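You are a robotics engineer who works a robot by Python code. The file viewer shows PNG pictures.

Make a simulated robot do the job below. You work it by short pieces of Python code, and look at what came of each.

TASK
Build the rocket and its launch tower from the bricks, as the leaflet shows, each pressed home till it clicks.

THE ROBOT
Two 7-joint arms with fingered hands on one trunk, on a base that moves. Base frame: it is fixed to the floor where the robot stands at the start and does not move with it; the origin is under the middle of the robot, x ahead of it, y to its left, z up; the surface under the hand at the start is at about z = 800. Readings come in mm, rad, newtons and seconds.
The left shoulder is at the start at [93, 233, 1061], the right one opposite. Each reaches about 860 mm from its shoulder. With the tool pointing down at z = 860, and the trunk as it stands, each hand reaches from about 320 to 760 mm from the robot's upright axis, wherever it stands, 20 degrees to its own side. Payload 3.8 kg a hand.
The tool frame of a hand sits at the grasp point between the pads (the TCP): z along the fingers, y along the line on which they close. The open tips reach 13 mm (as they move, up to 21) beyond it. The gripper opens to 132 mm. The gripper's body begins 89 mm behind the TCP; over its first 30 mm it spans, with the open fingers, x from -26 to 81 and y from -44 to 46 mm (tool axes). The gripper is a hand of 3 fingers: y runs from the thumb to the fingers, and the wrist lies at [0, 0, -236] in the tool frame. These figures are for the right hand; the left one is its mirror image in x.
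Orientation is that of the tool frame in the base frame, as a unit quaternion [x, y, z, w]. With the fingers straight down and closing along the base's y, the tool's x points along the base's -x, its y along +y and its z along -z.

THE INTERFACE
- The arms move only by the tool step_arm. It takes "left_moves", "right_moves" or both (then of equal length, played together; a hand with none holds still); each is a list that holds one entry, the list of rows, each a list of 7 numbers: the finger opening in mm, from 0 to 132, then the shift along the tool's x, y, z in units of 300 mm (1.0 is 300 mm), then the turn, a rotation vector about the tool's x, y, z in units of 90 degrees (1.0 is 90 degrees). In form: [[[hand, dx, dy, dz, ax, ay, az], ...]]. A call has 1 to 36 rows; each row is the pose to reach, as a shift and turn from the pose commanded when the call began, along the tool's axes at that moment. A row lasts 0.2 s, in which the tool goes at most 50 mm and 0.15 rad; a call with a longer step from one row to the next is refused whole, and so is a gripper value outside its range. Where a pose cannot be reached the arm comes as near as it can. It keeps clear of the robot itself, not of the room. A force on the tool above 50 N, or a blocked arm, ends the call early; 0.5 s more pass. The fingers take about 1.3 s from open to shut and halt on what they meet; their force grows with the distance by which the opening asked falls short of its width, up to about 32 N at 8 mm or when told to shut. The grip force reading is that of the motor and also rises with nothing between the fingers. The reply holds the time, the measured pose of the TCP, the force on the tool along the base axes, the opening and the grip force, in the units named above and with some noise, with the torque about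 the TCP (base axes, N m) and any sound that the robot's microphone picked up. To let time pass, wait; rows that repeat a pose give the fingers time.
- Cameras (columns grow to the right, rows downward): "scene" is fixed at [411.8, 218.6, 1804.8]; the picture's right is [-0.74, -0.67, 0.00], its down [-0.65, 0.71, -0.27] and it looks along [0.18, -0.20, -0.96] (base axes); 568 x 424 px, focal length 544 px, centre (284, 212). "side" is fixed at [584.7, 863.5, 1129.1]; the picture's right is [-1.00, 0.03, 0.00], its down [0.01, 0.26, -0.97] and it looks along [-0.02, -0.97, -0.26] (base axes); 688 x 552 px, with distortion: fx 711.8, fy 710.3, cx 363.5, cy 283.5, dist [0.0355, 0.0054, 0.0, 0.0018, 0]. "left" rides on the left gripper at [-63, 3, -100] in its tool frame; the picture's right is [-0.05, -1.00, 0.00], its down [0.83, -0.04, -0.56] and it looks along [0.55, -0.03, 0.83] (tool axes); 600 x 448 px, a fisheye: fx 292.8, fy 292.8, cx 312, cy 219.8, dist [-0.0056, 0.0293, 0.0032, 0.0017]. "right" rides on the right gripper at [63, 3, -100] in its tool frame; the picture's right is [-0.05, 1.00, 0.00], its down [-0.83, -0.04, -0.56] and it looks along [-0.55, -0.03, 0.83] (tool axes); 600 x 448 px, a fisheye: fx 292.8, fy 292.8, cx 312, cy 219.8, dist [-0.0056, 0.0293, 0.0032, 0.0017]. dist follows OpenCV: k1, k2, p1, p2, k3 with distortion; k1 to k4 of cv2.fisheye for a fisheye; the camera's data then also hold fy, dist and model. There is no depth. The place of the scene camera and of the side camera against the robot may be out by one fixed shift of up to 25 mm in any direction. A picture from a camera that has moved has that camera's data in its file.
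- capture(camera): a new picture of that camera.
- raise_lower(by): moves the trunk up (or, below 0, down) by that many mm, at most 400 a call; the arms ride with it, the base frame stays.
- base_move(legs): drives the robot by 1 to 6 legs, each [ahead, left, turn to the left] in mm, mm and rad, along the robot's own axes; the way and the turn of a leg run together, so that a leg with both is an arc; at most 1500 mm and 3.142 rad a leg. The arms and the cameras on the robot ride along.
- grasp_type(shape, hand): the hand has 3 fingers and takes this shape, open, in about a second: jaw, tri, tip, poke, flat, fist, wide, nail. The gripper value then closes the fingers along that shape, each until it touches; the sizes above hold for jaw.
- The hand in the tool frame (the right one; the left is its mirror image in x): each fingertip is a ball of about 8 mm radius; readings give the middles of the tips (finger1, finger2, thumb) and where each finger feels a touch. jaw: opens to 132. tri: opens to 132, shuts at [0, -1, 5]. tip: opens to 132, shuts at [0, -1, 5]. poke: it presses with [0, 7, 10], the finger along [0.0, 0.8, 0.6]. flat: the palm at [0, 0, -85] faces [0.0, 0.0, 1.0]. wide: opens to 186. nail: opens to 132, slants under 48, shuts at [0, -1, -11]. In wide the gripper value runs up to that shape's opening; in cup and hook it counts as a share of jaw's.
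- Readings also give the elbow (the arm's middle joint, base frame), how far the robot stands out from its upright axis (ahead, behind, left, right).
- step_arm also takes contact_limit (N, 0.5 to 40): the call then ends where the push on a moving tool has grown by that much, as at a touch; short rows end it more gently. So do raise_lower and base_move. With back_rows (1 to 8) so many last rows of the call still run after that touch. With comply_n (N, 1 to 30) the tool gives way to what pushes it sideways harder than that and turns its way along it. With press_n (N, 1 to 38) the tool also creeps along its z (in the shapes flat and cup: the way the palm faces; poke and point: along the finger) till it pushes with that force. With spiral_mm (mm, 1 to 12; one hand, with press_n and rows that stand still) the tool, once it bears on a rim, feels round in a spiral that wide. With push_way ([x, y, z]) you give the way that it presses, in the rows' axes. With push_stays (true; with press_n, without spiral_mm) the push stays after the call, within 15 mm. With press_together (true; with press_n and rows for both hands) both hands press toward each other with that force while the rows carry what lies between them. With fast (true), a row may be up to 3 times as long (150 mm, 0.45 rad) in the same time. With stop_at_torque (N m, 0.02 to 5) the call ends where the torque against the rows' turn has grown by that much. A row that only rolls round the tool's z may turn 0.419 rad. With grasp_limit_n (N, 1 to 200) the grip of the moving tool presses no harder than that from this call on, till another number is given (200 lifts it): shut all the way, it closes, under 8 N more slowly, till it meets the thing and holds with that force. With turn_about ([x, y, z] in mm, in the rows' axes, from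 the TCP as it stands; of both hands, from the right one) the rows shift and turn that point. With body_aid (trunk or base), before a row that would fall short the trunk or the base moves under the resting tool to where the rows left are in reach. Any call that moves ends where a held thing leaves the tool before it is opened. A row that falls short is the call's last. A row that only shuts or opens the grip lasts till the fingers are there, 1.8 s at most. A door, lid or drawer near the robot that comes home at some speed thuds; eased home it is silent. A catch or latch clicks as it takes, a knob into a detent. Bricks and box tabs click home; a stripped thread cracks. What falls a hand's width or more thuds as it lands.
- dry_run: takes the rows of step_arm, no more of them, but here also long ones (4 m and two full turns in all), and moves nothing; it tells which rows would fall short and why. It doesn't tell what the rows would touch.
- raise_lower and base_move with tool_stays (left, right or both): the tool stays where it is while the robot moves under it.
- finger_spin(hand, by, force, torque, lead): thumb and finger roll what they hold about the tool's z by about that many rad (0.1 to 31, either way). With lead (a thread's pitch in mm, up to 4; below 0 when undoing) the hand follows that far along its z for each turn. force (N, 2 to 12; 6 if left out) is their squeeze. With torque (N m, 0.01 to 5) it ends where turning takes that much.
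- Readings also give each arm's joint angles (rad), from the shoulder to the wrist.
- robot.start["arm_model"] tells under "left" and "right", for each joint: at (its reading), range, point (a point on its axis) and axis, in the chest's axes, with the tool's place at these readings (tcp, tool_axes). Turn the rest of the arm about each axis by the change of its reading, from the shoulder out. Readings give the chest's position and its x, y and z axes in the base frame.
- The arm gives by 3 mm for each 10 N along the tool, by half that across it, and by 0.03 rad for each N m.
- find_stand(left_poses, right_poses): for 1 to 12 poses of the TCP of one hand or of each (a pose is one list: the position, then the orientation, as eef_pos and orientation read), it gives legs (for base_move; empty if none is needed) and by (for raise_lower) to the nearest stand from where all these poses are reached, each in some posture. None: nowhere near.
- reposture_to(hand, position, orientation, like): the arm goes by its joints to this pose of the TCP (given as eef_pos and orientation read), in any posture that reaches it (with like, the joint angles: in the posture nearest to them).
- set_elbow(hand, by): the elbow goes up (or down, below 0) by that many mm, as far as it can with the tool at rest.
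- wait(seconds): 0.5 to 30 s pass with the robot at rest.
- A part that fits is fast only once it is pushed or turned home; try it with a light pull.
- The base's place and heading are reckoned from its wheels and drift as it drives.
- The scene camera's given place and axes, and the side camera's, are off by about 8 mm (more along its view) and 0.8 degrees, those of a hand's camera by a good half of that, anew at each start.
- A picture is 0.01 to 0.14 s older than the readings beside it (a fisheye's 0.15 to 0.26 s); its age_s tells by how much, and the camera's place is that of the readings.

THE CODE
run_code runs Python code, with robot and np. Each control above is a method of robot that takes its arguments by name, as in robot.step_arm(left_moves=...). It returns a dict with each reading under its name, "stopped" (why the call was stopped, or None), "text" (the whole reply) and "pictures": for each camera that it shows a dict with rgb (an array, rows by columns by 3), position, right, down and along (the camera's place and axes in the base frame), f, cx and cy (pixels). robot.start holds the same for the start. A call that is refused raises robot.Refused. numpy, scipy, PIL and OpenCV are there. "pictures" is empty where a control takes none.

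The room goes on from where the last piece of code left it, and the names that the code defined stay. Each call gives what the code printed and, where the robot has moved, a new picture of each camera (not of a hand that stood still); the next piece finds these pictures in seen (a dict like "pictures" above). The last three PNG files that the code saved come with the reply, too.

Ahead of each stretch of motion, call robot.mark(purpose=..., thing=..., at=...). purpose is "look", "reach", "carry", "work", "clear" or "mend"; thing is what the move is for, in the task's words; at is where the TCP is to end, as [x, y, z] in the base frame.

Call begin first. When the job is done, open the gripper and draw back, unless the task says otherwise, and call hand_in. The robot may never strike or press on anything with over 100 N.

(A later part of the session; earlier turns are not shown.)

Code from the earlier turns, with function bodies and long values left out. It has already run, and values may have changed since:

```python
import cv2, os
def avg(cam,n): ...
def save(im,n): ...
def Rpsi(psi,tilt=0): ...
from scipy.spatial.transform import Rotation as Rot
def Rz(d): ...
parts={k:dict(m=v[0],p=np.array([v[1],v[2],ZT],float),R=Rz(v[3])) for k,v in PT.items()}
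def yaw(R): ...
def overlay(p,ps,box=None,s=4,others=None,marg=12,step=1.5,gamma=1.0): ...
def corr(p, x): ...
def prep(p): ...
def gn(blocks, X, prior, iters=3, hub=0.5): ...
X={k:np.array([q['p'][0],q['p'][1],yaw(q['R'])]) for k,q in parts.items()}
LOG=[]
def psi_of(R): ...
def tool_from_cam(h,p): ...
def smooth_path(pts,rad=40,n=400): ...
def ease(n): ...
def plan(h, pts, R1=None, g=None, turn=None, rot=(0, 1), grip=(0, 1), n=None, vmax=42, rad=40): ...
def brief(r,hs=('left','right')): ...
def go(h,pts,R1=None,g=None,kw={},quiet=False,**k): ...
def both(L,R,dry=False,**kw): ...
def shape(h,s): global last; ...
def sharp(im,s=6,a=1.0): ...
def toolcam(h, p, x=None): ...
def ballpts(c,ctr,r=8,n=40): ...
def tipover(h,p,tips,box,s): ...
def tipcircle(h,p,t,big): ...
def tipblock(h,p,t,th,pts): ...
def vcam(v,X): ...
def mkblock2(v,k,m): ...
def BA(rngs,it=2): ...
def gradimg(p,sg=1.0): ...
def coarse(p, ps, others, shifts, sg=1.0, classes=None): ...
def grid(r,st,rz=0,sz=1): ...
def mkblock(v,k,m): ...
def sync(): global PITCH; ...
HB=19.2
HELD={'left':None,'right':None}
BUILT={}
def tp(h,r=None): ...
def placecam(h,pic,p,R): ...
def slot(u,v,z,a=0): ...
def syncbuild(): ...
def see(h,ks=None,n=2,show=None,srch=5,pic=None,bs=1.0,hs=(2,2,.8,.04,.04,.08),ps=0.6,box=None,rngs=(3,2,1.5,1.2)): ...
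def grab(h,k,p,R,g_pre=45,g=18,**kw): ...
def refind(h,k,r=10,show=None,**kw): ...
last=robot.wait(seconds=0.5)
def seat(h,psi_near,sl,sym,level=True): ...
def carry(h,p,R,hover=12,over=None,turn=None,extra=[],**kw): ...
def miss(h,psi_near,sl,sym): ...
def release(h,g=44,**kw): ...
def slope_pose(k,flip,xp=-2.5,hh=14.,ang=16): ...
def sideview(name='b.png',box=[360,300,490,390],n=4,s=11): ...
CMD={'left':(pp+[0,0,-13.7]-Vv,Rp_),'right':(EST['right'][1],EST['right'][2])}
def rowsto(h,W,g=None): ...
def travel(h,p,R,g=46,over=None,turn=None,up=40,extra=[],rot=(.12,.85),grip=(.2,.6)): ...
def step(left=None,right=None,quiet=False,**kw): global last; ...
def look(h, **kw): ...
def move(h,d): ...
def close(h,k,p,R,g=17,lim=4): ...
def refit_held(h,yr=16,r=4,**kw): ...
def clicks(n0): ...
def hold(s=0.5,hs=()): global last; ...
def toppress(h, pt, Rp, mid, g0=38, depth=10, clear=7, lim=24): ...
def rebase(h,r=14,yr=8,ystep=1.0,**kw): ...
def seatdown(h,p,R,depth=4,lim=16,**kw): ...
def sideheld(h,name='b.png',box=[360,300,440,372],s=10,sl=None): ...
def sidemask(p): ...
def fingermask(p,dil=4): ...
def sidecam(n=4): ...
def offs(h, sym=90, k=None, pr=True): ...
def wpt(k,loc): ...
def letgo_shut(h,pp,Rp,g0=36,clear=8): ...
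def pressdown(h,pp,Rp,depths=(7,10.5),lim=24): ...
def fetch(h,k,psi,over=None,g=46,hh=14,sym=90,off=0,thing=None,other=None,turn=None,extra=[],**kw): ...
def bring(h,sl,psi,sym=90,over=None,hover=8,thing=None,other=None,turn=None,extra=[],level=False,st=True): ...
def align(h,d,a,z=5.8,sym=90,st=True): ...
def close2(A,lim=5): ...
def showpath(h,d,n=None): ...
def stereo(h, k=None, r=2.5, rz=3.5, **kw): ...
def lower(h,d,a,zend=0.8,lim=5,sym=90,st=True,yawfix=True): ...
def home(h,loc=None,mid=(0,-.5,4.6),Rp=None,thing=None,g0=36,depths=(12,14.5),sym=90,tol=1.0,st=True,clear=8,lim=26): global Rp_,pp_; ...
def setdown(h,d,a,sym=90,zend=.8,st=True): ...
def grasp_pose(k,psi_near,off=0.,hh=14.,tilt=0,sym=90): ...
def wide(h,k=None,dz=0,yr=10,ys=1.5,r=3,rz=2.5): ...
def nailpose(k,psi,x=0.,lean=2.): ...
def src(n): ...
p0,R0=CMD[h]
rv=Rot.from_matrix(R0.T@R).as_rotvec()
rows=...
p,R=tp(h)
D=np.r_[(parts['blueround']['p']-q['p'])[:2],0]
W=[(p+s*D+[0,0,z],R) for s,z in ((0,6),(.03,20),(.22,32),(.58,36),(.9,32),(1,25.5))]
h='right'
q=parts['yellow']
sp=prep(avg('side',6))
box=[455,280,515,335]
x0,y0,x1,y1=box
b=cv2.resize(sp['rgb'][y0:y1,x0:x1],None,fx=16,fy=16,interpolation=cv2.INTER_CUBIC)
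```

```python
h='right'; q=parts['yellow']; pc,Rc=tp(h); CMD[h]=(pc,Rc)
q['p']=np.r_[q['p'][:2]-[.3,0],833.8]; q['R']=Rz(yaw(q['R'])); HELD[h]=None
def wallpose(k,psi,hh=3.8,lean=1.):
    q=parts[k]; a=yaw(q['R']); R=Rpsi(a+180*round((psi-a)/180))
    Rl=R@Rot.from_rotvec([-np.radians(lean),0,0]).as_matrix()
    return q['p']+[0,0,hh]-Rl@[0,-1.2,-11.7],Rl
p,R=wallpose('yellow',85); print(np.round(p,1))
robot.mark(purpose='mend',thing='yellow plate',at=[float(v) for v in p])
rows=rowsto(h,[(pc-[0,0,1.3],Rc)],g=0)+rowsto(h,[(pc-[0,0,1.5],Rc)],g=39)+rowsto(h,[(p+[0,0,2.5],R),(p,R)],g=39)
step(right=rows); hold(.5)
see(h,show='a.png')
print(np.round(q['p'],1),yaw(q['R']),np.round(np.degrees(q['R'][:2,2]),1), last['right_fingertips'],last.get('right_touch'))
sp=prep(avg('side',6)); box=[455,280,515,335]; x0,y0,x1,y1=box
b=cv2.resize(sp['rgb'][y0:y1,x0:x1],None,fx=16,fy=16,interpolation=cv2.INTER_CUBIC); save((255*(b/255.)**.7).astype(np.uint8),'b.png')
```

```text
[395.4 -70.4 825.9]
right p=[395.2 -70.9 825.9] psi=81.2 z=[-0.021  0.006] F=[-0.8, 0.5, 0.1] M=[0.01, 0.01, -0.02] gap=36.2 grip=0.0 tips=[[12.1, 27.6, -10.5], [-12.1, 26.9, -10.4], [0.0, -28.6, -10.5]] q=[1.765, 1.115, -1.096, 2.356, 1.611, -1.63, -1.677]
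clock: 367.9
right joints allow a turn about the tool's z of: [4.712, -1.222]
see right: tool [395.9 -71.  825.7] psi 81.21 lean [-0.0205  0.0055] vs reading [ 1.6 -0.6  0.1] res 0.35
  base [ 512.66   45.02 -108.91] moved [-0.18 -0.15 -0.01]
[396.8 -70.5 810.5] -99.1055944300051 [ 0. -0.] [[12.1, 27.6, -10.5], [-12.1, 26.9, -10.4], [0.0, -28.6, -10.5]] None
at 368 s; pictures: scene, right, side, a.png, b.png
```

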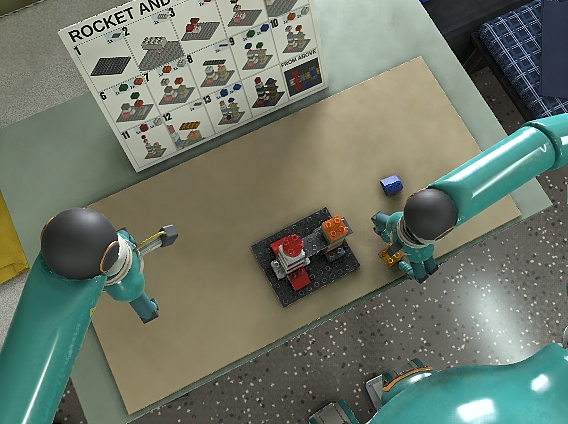

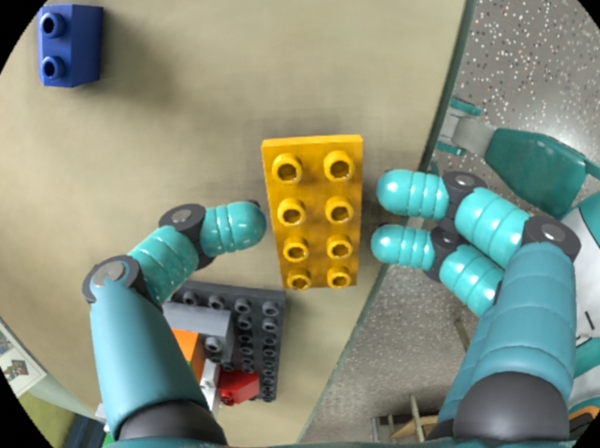

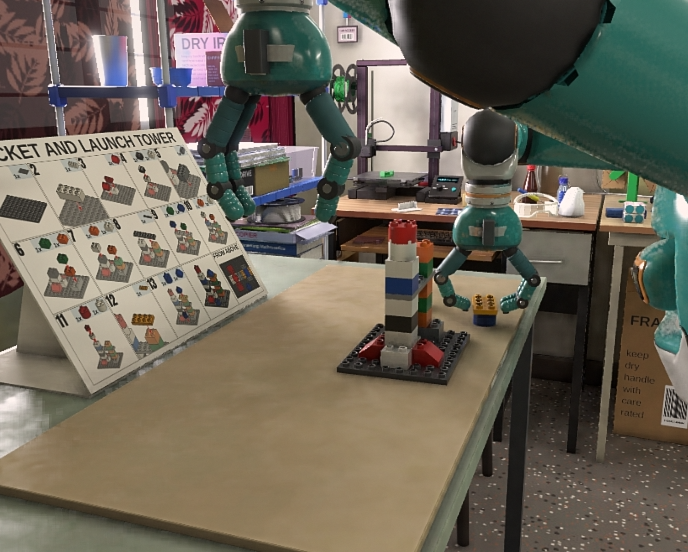

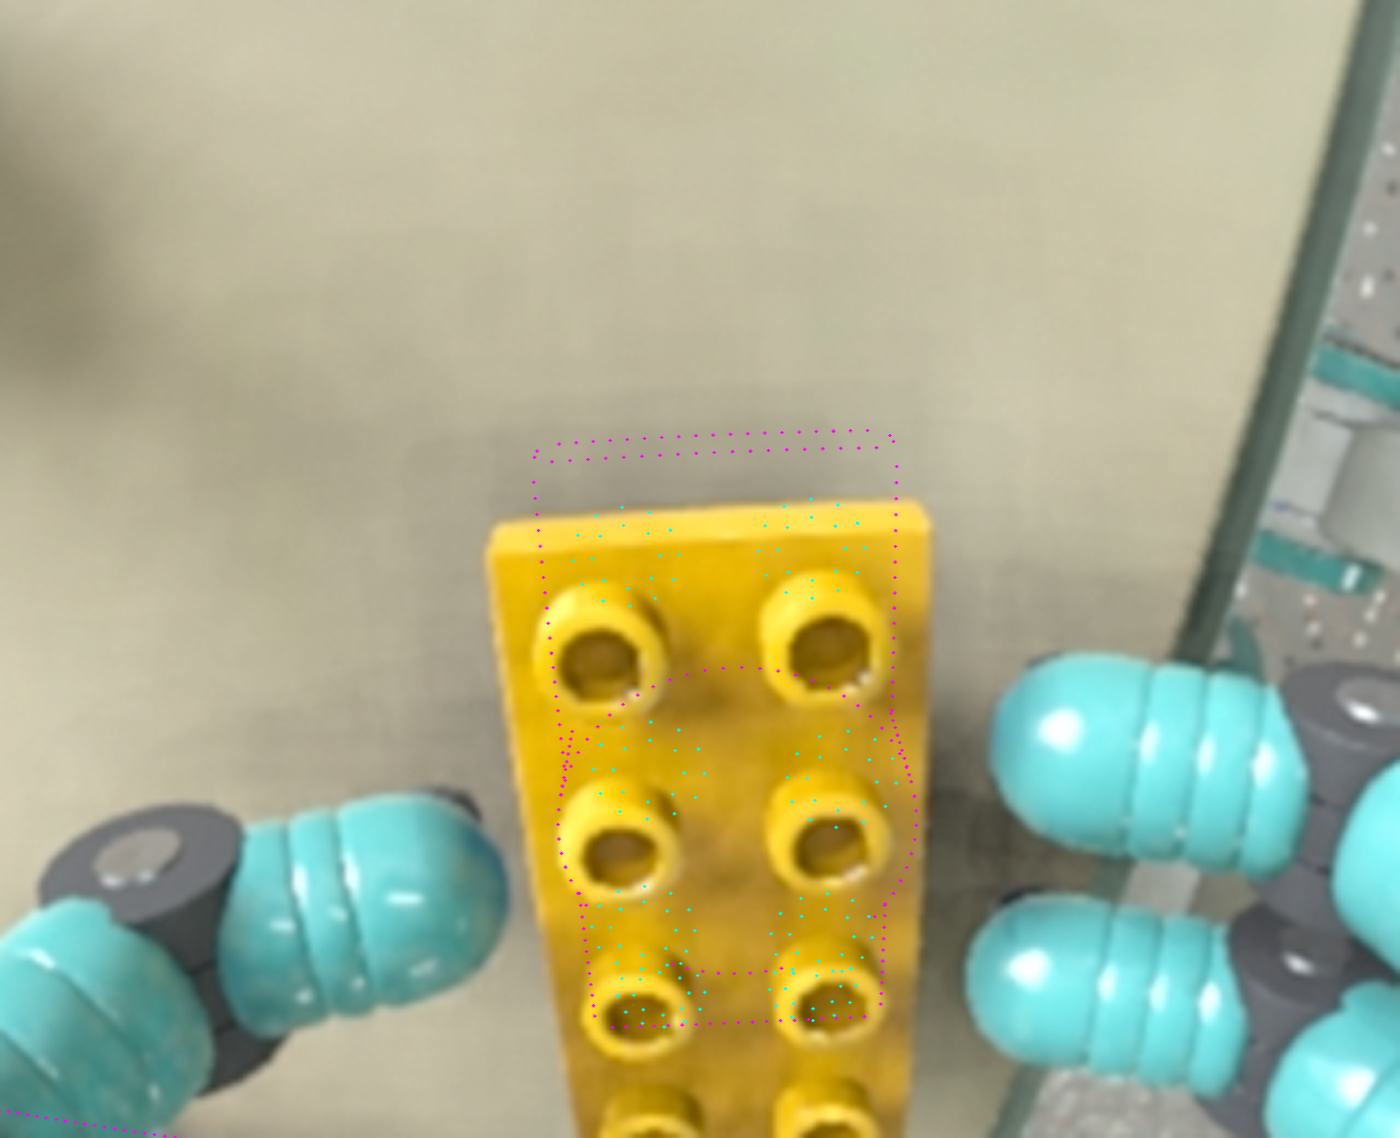

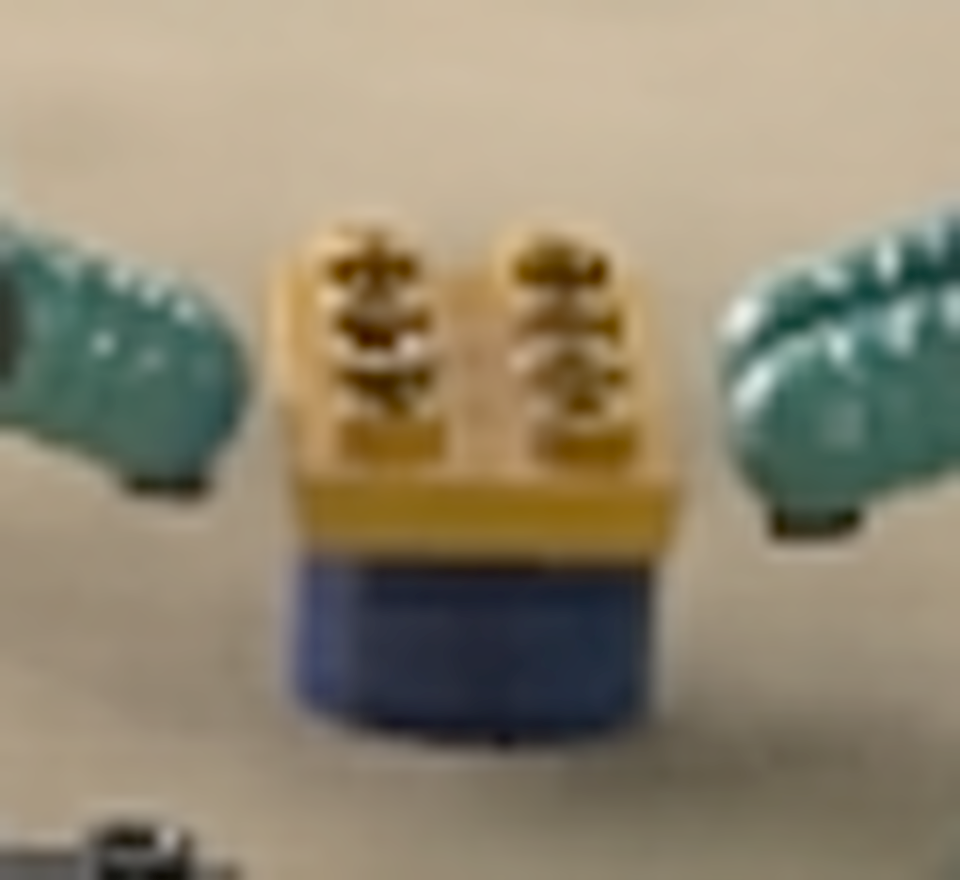

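```python
h='right'; q=parts['yellow']; print(parts['blueround']['p'],yaw(parts['blueround']['R']))
q['p']=np.array([396.6,-70.6,833.8]); q['R']=Rz(-98.6); p,R=tp(h)
HELD[h]=('yellow',R.T@(q['p']-p),R.T@q['R'])
see(h,show='a.png')
print(np.round(q['p'],1),yaw(q['R']),np.round(np.degrees(q['R'][:2,2]),1))
```

```text
[396.05570915 -71.5011142  810.5       ] -14.867516315944346
see right: tool [395.6 -70.9 825.7] psi 81.20 lean [-0.0205  0.0056] vs reading [ 1.3 -0.5  0.1] res 0.33
  base [ 512.34   45.12 -108.9 ] moved [-0.31  0.09  0.01]
  held yellow at [-0.59 -1.1  -7.48] change [-0.06 -0.58  0.61] [-0.28  0.22 -0.17] sd [0.24 0.23 0.24] [0.68 0.37 0.19] up-in-world [0.005 0.003]
[396.9 -70.5 833.2] -98.43607484808327 [0.3 0.2]
at 368 s; pictures: a.png
```

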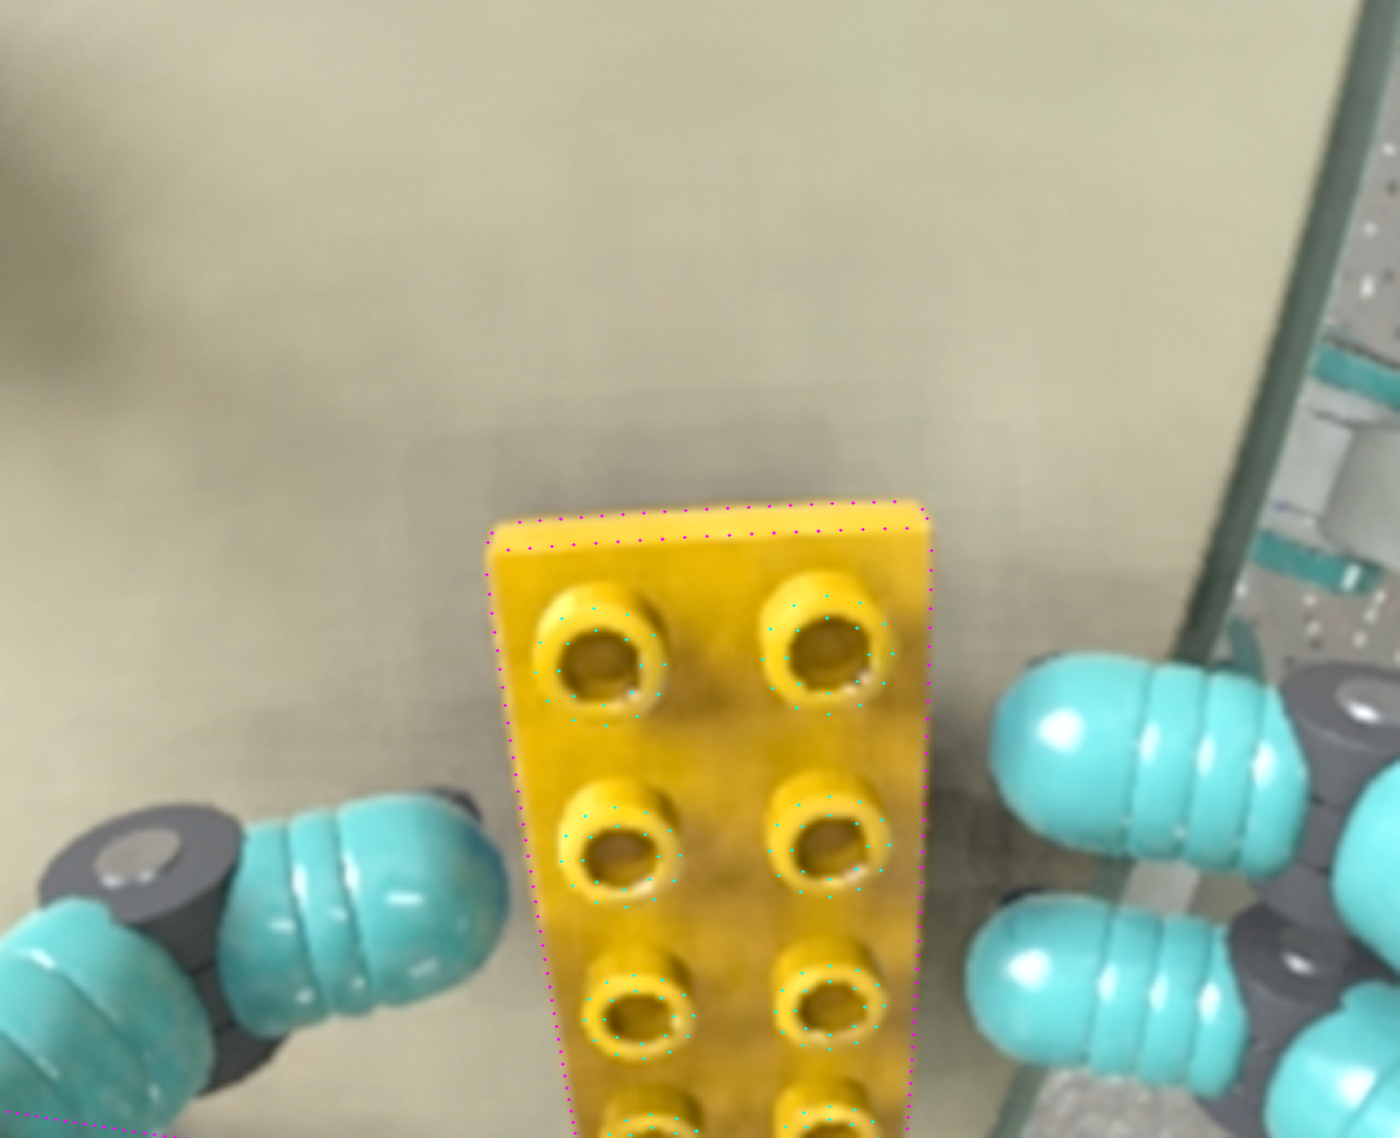

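```python
h='right'; CMD[h]=tp(h); p,R=CMD[h]
step(right=rowsto(h,[(p,R)],g=12),grasp_limit_n=5); print(last.get('right_touch'))
robot.mark(purpose='carry',thing='yellow plate',at=[float(v) for v in wpt('orangeA',[0,0,HB-4])])
step(right=rowsto(h,[(p+[0,0,z],R) for z in (2,6)]))
hold(.5); print(last['clock'],last['right_finger_gap'],last['right_grasp_force'],last['right_fingertips'],last.get('right_touch'),last['right_mean force'])
see(h,show='a.png')
sp=prep(avg('side',6)); box=[455,275,515,330]; x0,y0,x1,y1=box
b=cv2.resize(sp['rgb'][y0:y1,x0:x1],None,fx=16,fy=16,interpolation=cv2.INTER_CUBIC); save((255*(b/255.)**.7).astype(np.uint8),'b.png')
```

```text
right p=[395.3 -70.9 825.7] psi=81.2 z=[-0.021  0.006] F=[-0.9, 0.5, 0.4] M=[-0.03, -0.04, -0.03] gap=29.7 grip=5.4 tips=[[12.0, 23.2, -11.0], [-11.3, 22.9, -11.0], [0.3, -23.3, -12.7]] q=[1.765, 1.115, -1.096, 2.356, 1.611, -1.63, -1.677]
clock: 369.3
left_mean force: [-0.07, -0.04, 0.03]
right_mean force: [-0.06, -0.01, 0.28]
right_touch: [[11.9, 16.3, -10.9], [-10.7, 15.6, -10.3], [0.3, -16.4, -14.1]]
right joints allow a turn about the tool's z of: [4.712, -1.222]
[[11.9, 16.3, -10.9], [-10.7, 15.6, -10.3], [0.3, -16.4, -14.1]]
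right p=[395.8 -71.4 830.8] psi=81.2 z=[-0.021  0.006] F=[-0.3, -0.2, 0.5] M=[0.0, -0.01, -0.01] gap=29.2 grip=5.2 tips=[[12.0, 23.2, -11.0], [-12.0, 22.2, -11.4], [-0.2, -23.2, -11.7]] q=[1.775, 1.119, -1.086, 2.356, 1.63, -1.639, -1.676]
clock: 370.4
right_touch: [[11.0, 15.2, -10.5], [-10.3, 16.2, -10.5], [-0.1, -16.2, -12.0]]
right joints allow a turn about the tool's z of: [4.712, -1.222]
371.0 29.2 4.8 [[12.0, 23.2, -11.0], [-12.0, 22.2, -11.4], [-0.2, -23.2, -11.7]] [[11.5, 16.5, -11.0], [-10.7, 15.8, -11.6], [0.0, -16.1, -11.5]] [0.08, 0.3, 0.3]
see right: tool [395.1 -71.  832.2] psi 81.17 lean [-0.0207  0.0043] vs reading [0.3 0.5 1.2] res 0.34
  base [ 512.19   45.08 -108.93] moved [-0.16 -0.03 -0.03]
  held yellow at [-0.22  0.79 -7.3 ] change [1.03 1.77 0.13] [0.61 3.1  1.05] sd [0.26 0.24 0.27] [0.68 0.37 0.19] up-in-world [0.004 0.06 ]
at 371 s; pictures: scene, right, side, a.png, b.png
```

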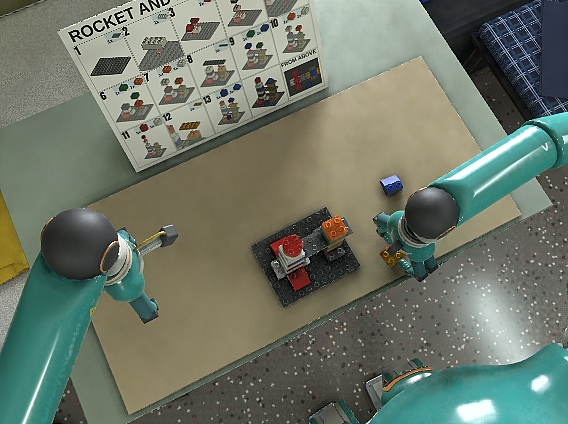

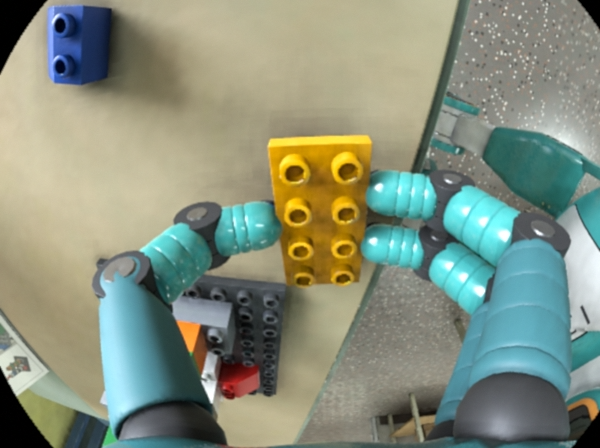

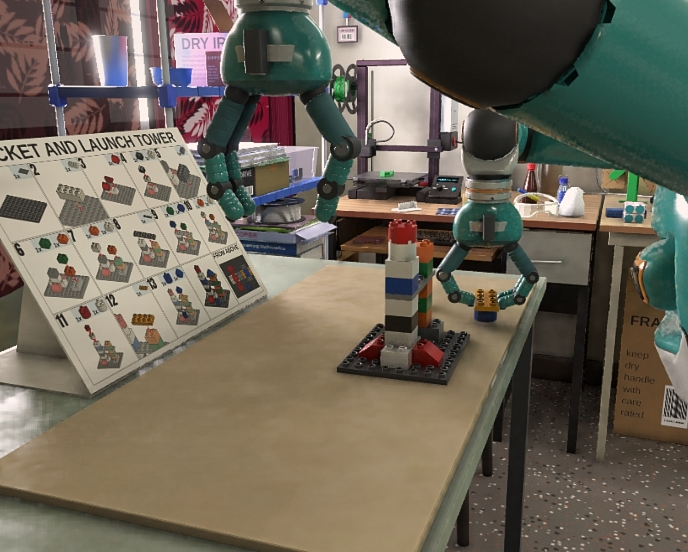

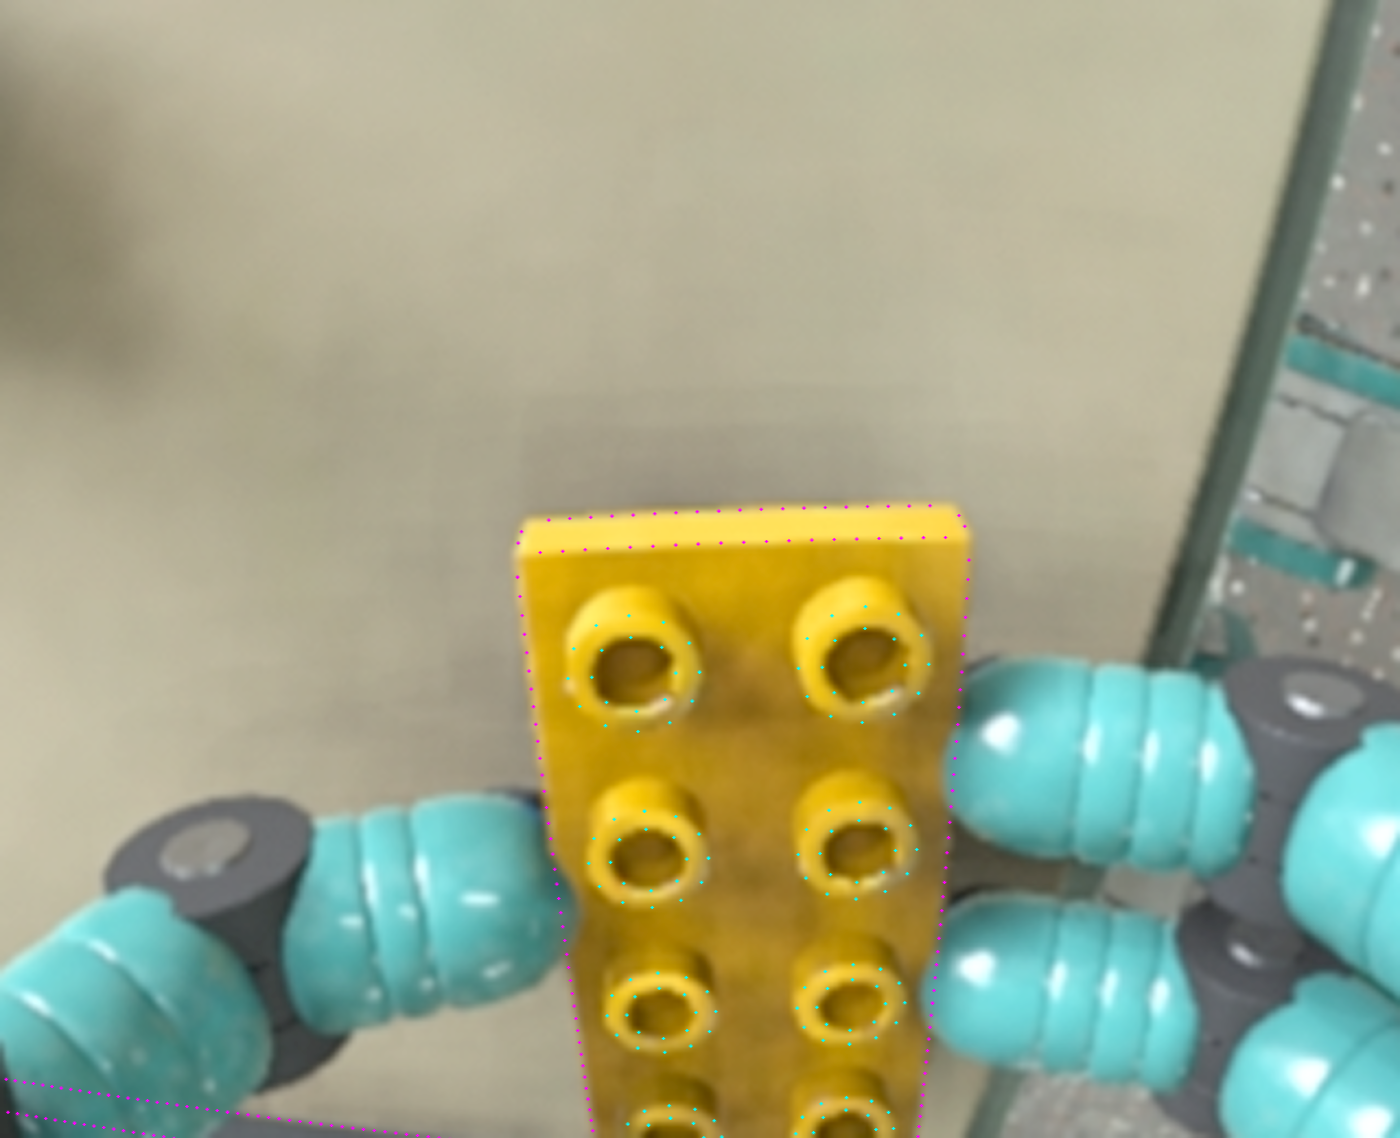

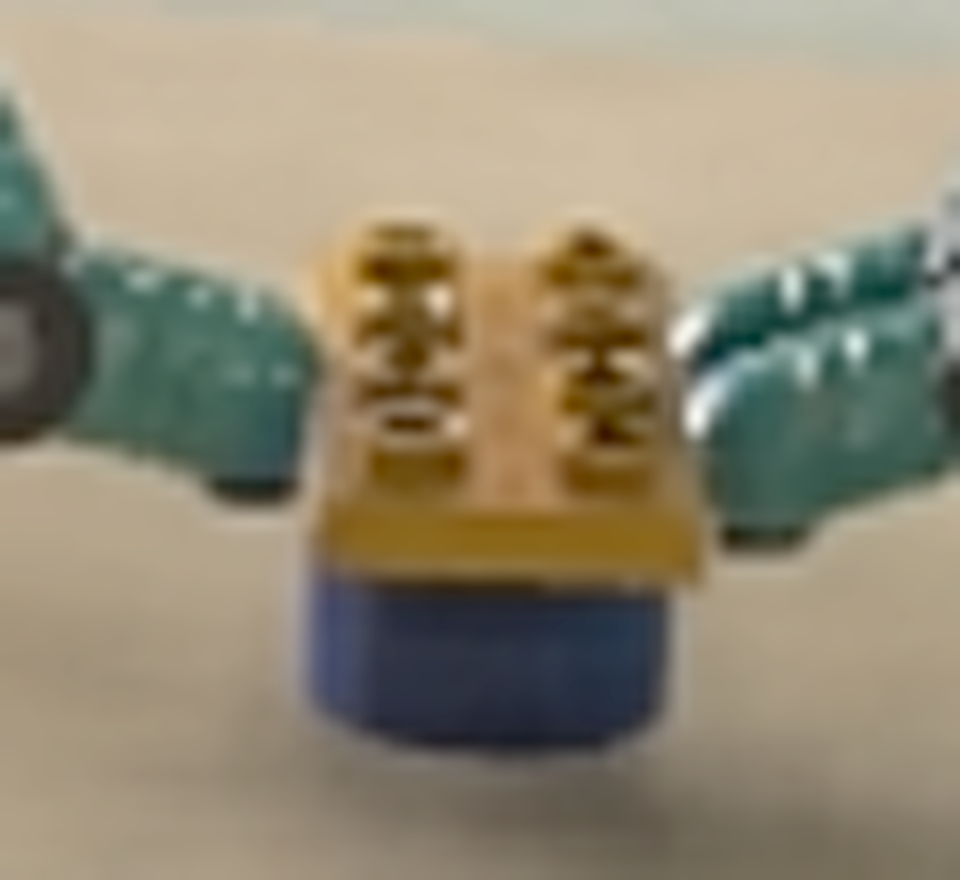

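```python
sp=prep(avg('side',12)); cam=corr(sp,X['cam_side']); ps=[parts[k] for k in ['base']+list(BUILT)]
s_,_=coarse(cam,[parts[k] for k in ['base']+list(BUILT)],ps,grid(3,.5,3,.5),classes=[0,1,4]); print(s_); cam['position']=cam['position']-s_
box=[462,285,510,335]; x0,y0,x1,y1=box
a=overlay(cam,[parts['blueround'],parts['yellow']],box,18,others=[parts['blueround'],parts['yellow']],gamma=.6,step=1.5)
b=cv2.resize(sp['rgb'][y0:y1,x0:x1],None,fx=18,fy=18,interpolation=cv2.INTER_LANCZOS4); b=(255*(b/255.)**.6).astype(np.uint8)
save(np.hstack([a,b]),'b.png')
print([l['text'].split('heard:')[1].splitlines()[0] for l in LOG[-12:] if 'heard:' in l['text']])
```

```text
[ 1.   2.  -1.5]
[]
at 371 s; pictures: b.png
```

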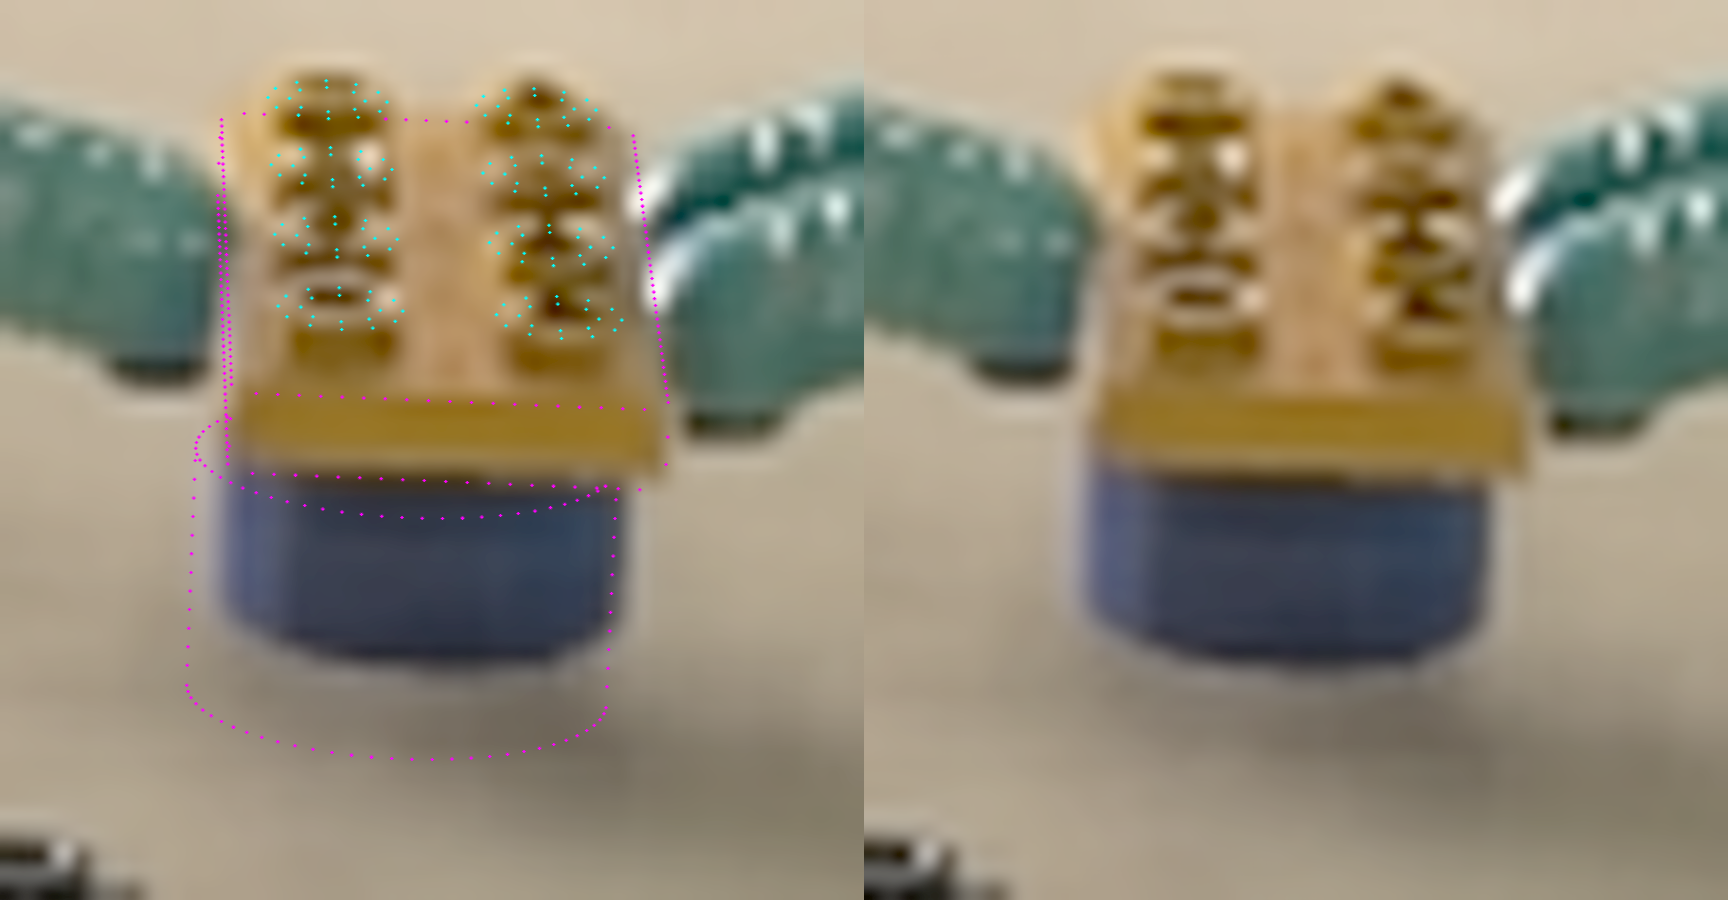

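```python
h='right'; CMD[h]=tp(h); p,R=CMD[h]
robot.mark(purpose='mend',thing='yellow plate',at=[float(v) for v in p-[0,0,3]])
step(right=rowsto(h,[(p-[0,0,3],R)]*4),grasp_limit_n=2.5)
hold(1.0); print(last['clock'],last['right_finger_gap'],last['right_grasp_force'],last['right_fingertips'],last.get('right_touch'),last['right_mean force'])
see(h,show='a.png')
def sidez(box=[462,285,510,335],s=18,ks=('blueround','yellow')):
    sp=prep(avg('side',10)); cam=corr(sp,X['cam_side']); cam['position']=cam['position']-np.array([1,2,-1.5]); x0,y0,x1,y1=box; P=[parts[k] for k in ks]
    a=overlay(cam,P,box,s,others=P,gamma=.6,step=1.5)
    b=cv2.resize(sp['rgb'][y0:y1,x0:x1],None,fx=s,fy=s,interpolation=cv2.INTER_LANCZOS4); b=(255*(b/255.)**.6).astype(np.uint8)
    save(np.hstack([a,b]),'b.png')
sidez()
```

```text
right p=[394.6 -69.9 828.4] psi=81.2 z=[-0.021  0.006] F=[0.0, -1.0, -0.5] M=[0.01, -0.01, -0.01] gap=29.2 grip=2.1 tips=[[11.8, 23.0, -9.4], [-12.0, 22.2, -11.4], [-0.2, -23.2, -11.7]] q=[1.77, 1.117, -1.091, 2.358, 1.621, -1.635, -1.677]
clock: 372.0
left_mean force: [-0.11, 0.14, 0.51]
right_mean force: [0.1, -0.26, 0.21]
right_touch: [[12.1, 16.5, -10.3], [-11.1, 16.2, -10.8], [-0.3, -16.4, -11.9]]
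right joints allow a turn about the tool's z of: [4.712, -1.222]
373.1 29.6 2.4 [[11.8, 23.0, -9.4], [-12.0, 22.2, -11.4], [0.6, -23.9, -11.6]] [[12.4, 15.4, -11.2], [-11.1, 16.0, -10.5], [0.1, -15.8, -12.2]] [-0.16, -0.3, 0.01]
see right: tool [394.9 -70.9 829.2] psi 81.16 lean [-0.0219  0.0044] vs reading [ 0.8 -0.3  0.1] res 0.34
  base [ 512.     45.22 -108.93] moved [-0.18  0.14 -0.  ]
  held yellow at [-0.04  0.49 -6.98] change [-0.02 -0.27  0.32] [-0.16 -0.95  0.25] sd [0.28 0.25 0.29] [0.74 0.43 0.19] up-in-world [0.006 0.043]
at 373 s; pictures: scene, right, side, a.png, b.png
```

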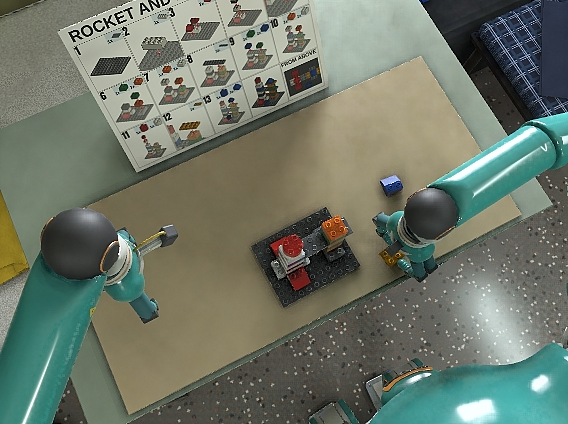

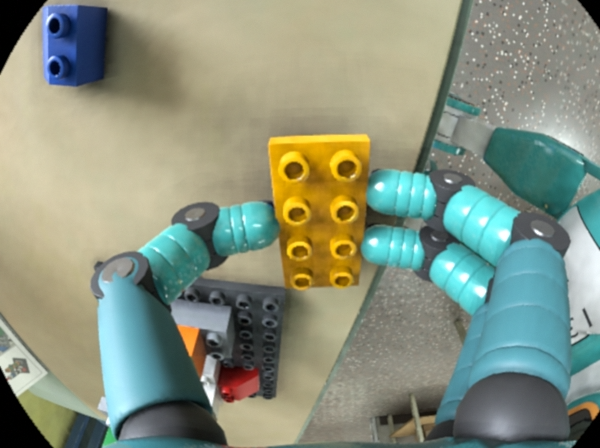

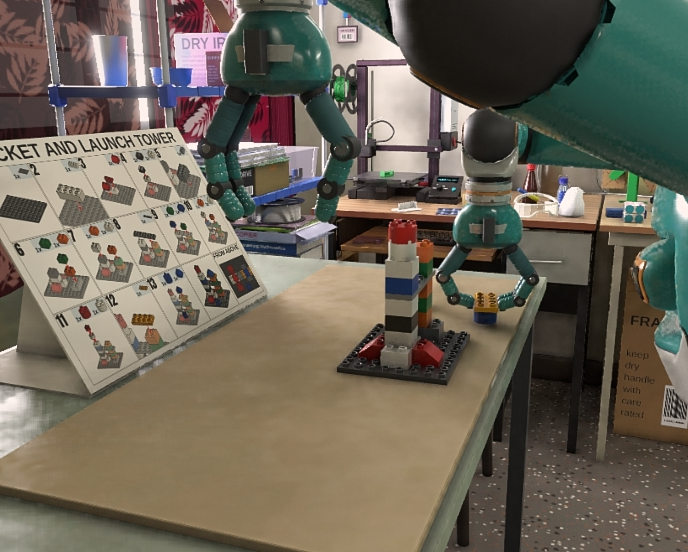

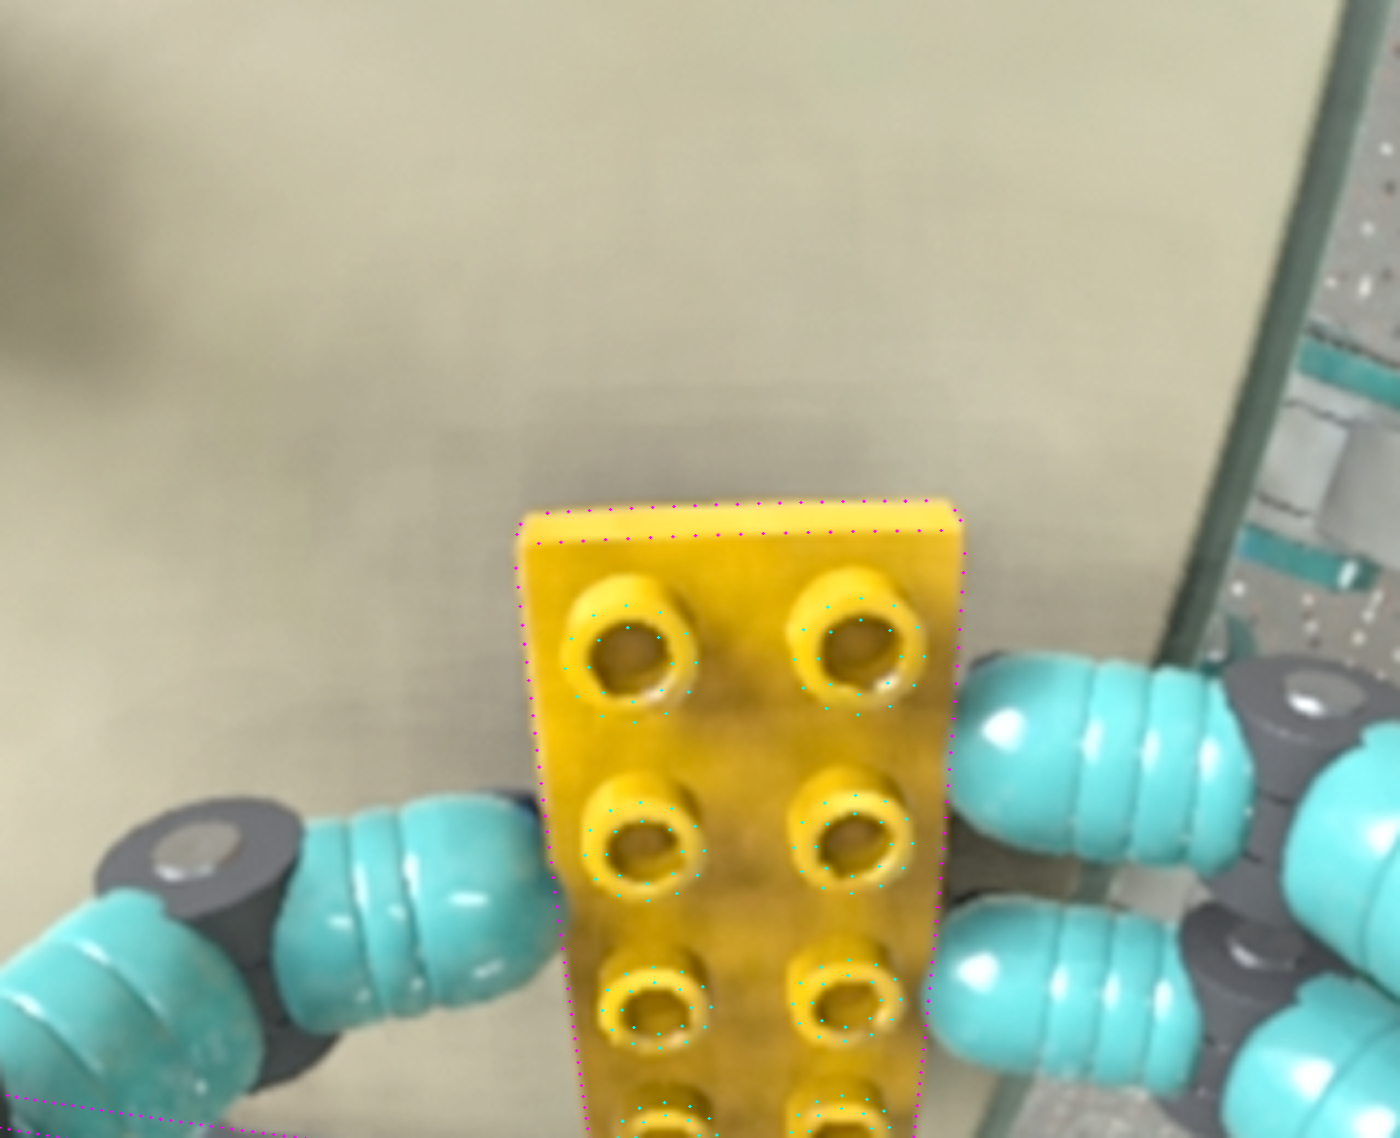

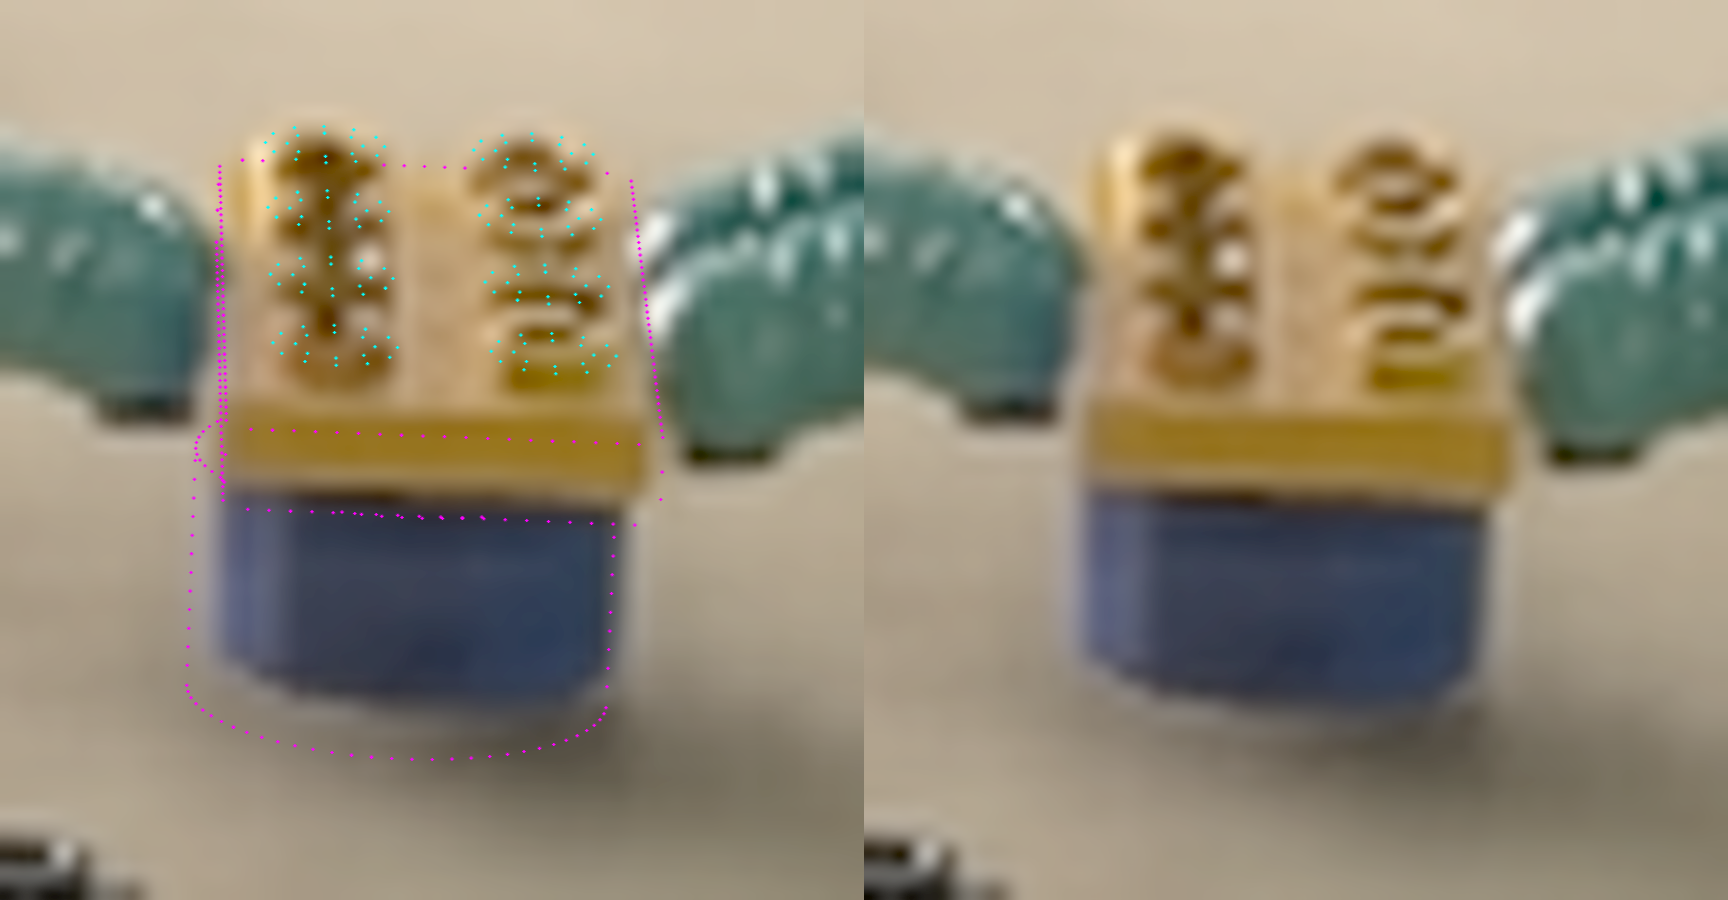

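```python
h='right'; q=parts['yellow']; CMD[h]=tp(h); pc,Rc=CMD[h]; k,ph,Rh=HELD[h]
Rq=Rc@Rh; pq=pc+Rc@ph; print(np.round(pq,1))
R0=Rz(yaw(Rq)); t=-Rc[:,1].copy(); t[2]=0; t/=np.linalg.norm(t)     # toward the thumb
ax=np.cross([0,0,1.],t)
def tool_for(pp,deg):
    Rw=Rot.from_rotvec(ax*np.radians(deg)).as_matrix()@R0; R=Rw@Rh.T
    return pp-R@ph,R
c=np.r_[pq[:2],0]
W=[tool_for(c+t*s+[0,0,z],d) for s,z,d in ((2,836.2,2.5),(5,835.6,5),(3,834.4,5),(-1,833.5,5),(-5,833.2,5),(-7,836,4),(-7,840,1),(-7,841,0))]
print([np.round(w[0],1) for w in W])
robot.mark(purpose='mend',thing='yellow plate',at=[float(v) for v in W[-1][0]])
step(right=rowsto(h,W),grasp_limit_n=7)
hold(.5); print(last['clock'],last['right_finger_gap'],last['right_grasp_force'],last['right_fingertips'],last.get('right_touch'),last['right_mean force'])
see(h,show='a.png'); sidez([462,280,514,335],16)
```

```text
[394.6 -70.8 836.2]
[array([396.6, -70.8, 829.2]), array([399.3, -71.2, 828.6]), array([397.3, -70.9, 827.4]), array([393.4, -70.3, 826.5]), array([389.4, -69.7, 826.2]), array([387.6, -69.4, 829. ]), array([387.9, -69.5, 833. ]), array([388. , -69.5, 834. ])]
right p=[388.3 -70.2 832.1] psi=81.3 z=[-0.015  0.048] F=[0.0, -0.8, -0.8] M=[0.04, -0.01, 0.0] gap=29.0 grip=6.8 tips=[[11.7, 21.5, -9.7], [-12.0, 22.2, -11.4], [-0.1, -21.7, -11.7]] q=[1.768, 1.166, -1.075, 2.389, 1.651, -1.585, -1.689]
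clock: 375.0
right_touch: [[11.9, 16.0, -11.2], [-10.1, 14.9, -10.2], [0.4, -16.7, -12.0]]
right joints allow a turn about the tool's z of: [4.712, -1.222]
375.5 29.0 6.7 [[11.7, 21.5, -9.7], [-12.0, 22.2, -11.4], [-0.1, -21.7, -11.7]] [[11.9, 15.7, -11.6], [-10.1, 16.3, -11.5], [-0.1, -16.0, -12.3]] [0.22, 0.26, -0.12]
see right: tool [387.5 -69.5 833.9] psi 81.27 lean [-0.0148  0.0496] vs reading [-0.2  0.8  1.6] res 0.32
  base [ 512.05   45.23 -108.89] moved [0.05 0.   0.05]
  held yellow at [-0.44  0.8  -7.5 ] change [-0.77  0.13 -0.53] [ 0.86 -1.76 -0.2 ] sd [0.25 0.24 0.26] [0.71 0.38 0.18] up-in-world [-0.021 -0.031]
at 376 s; pictures: scene, right, side, a.png, b.png
```

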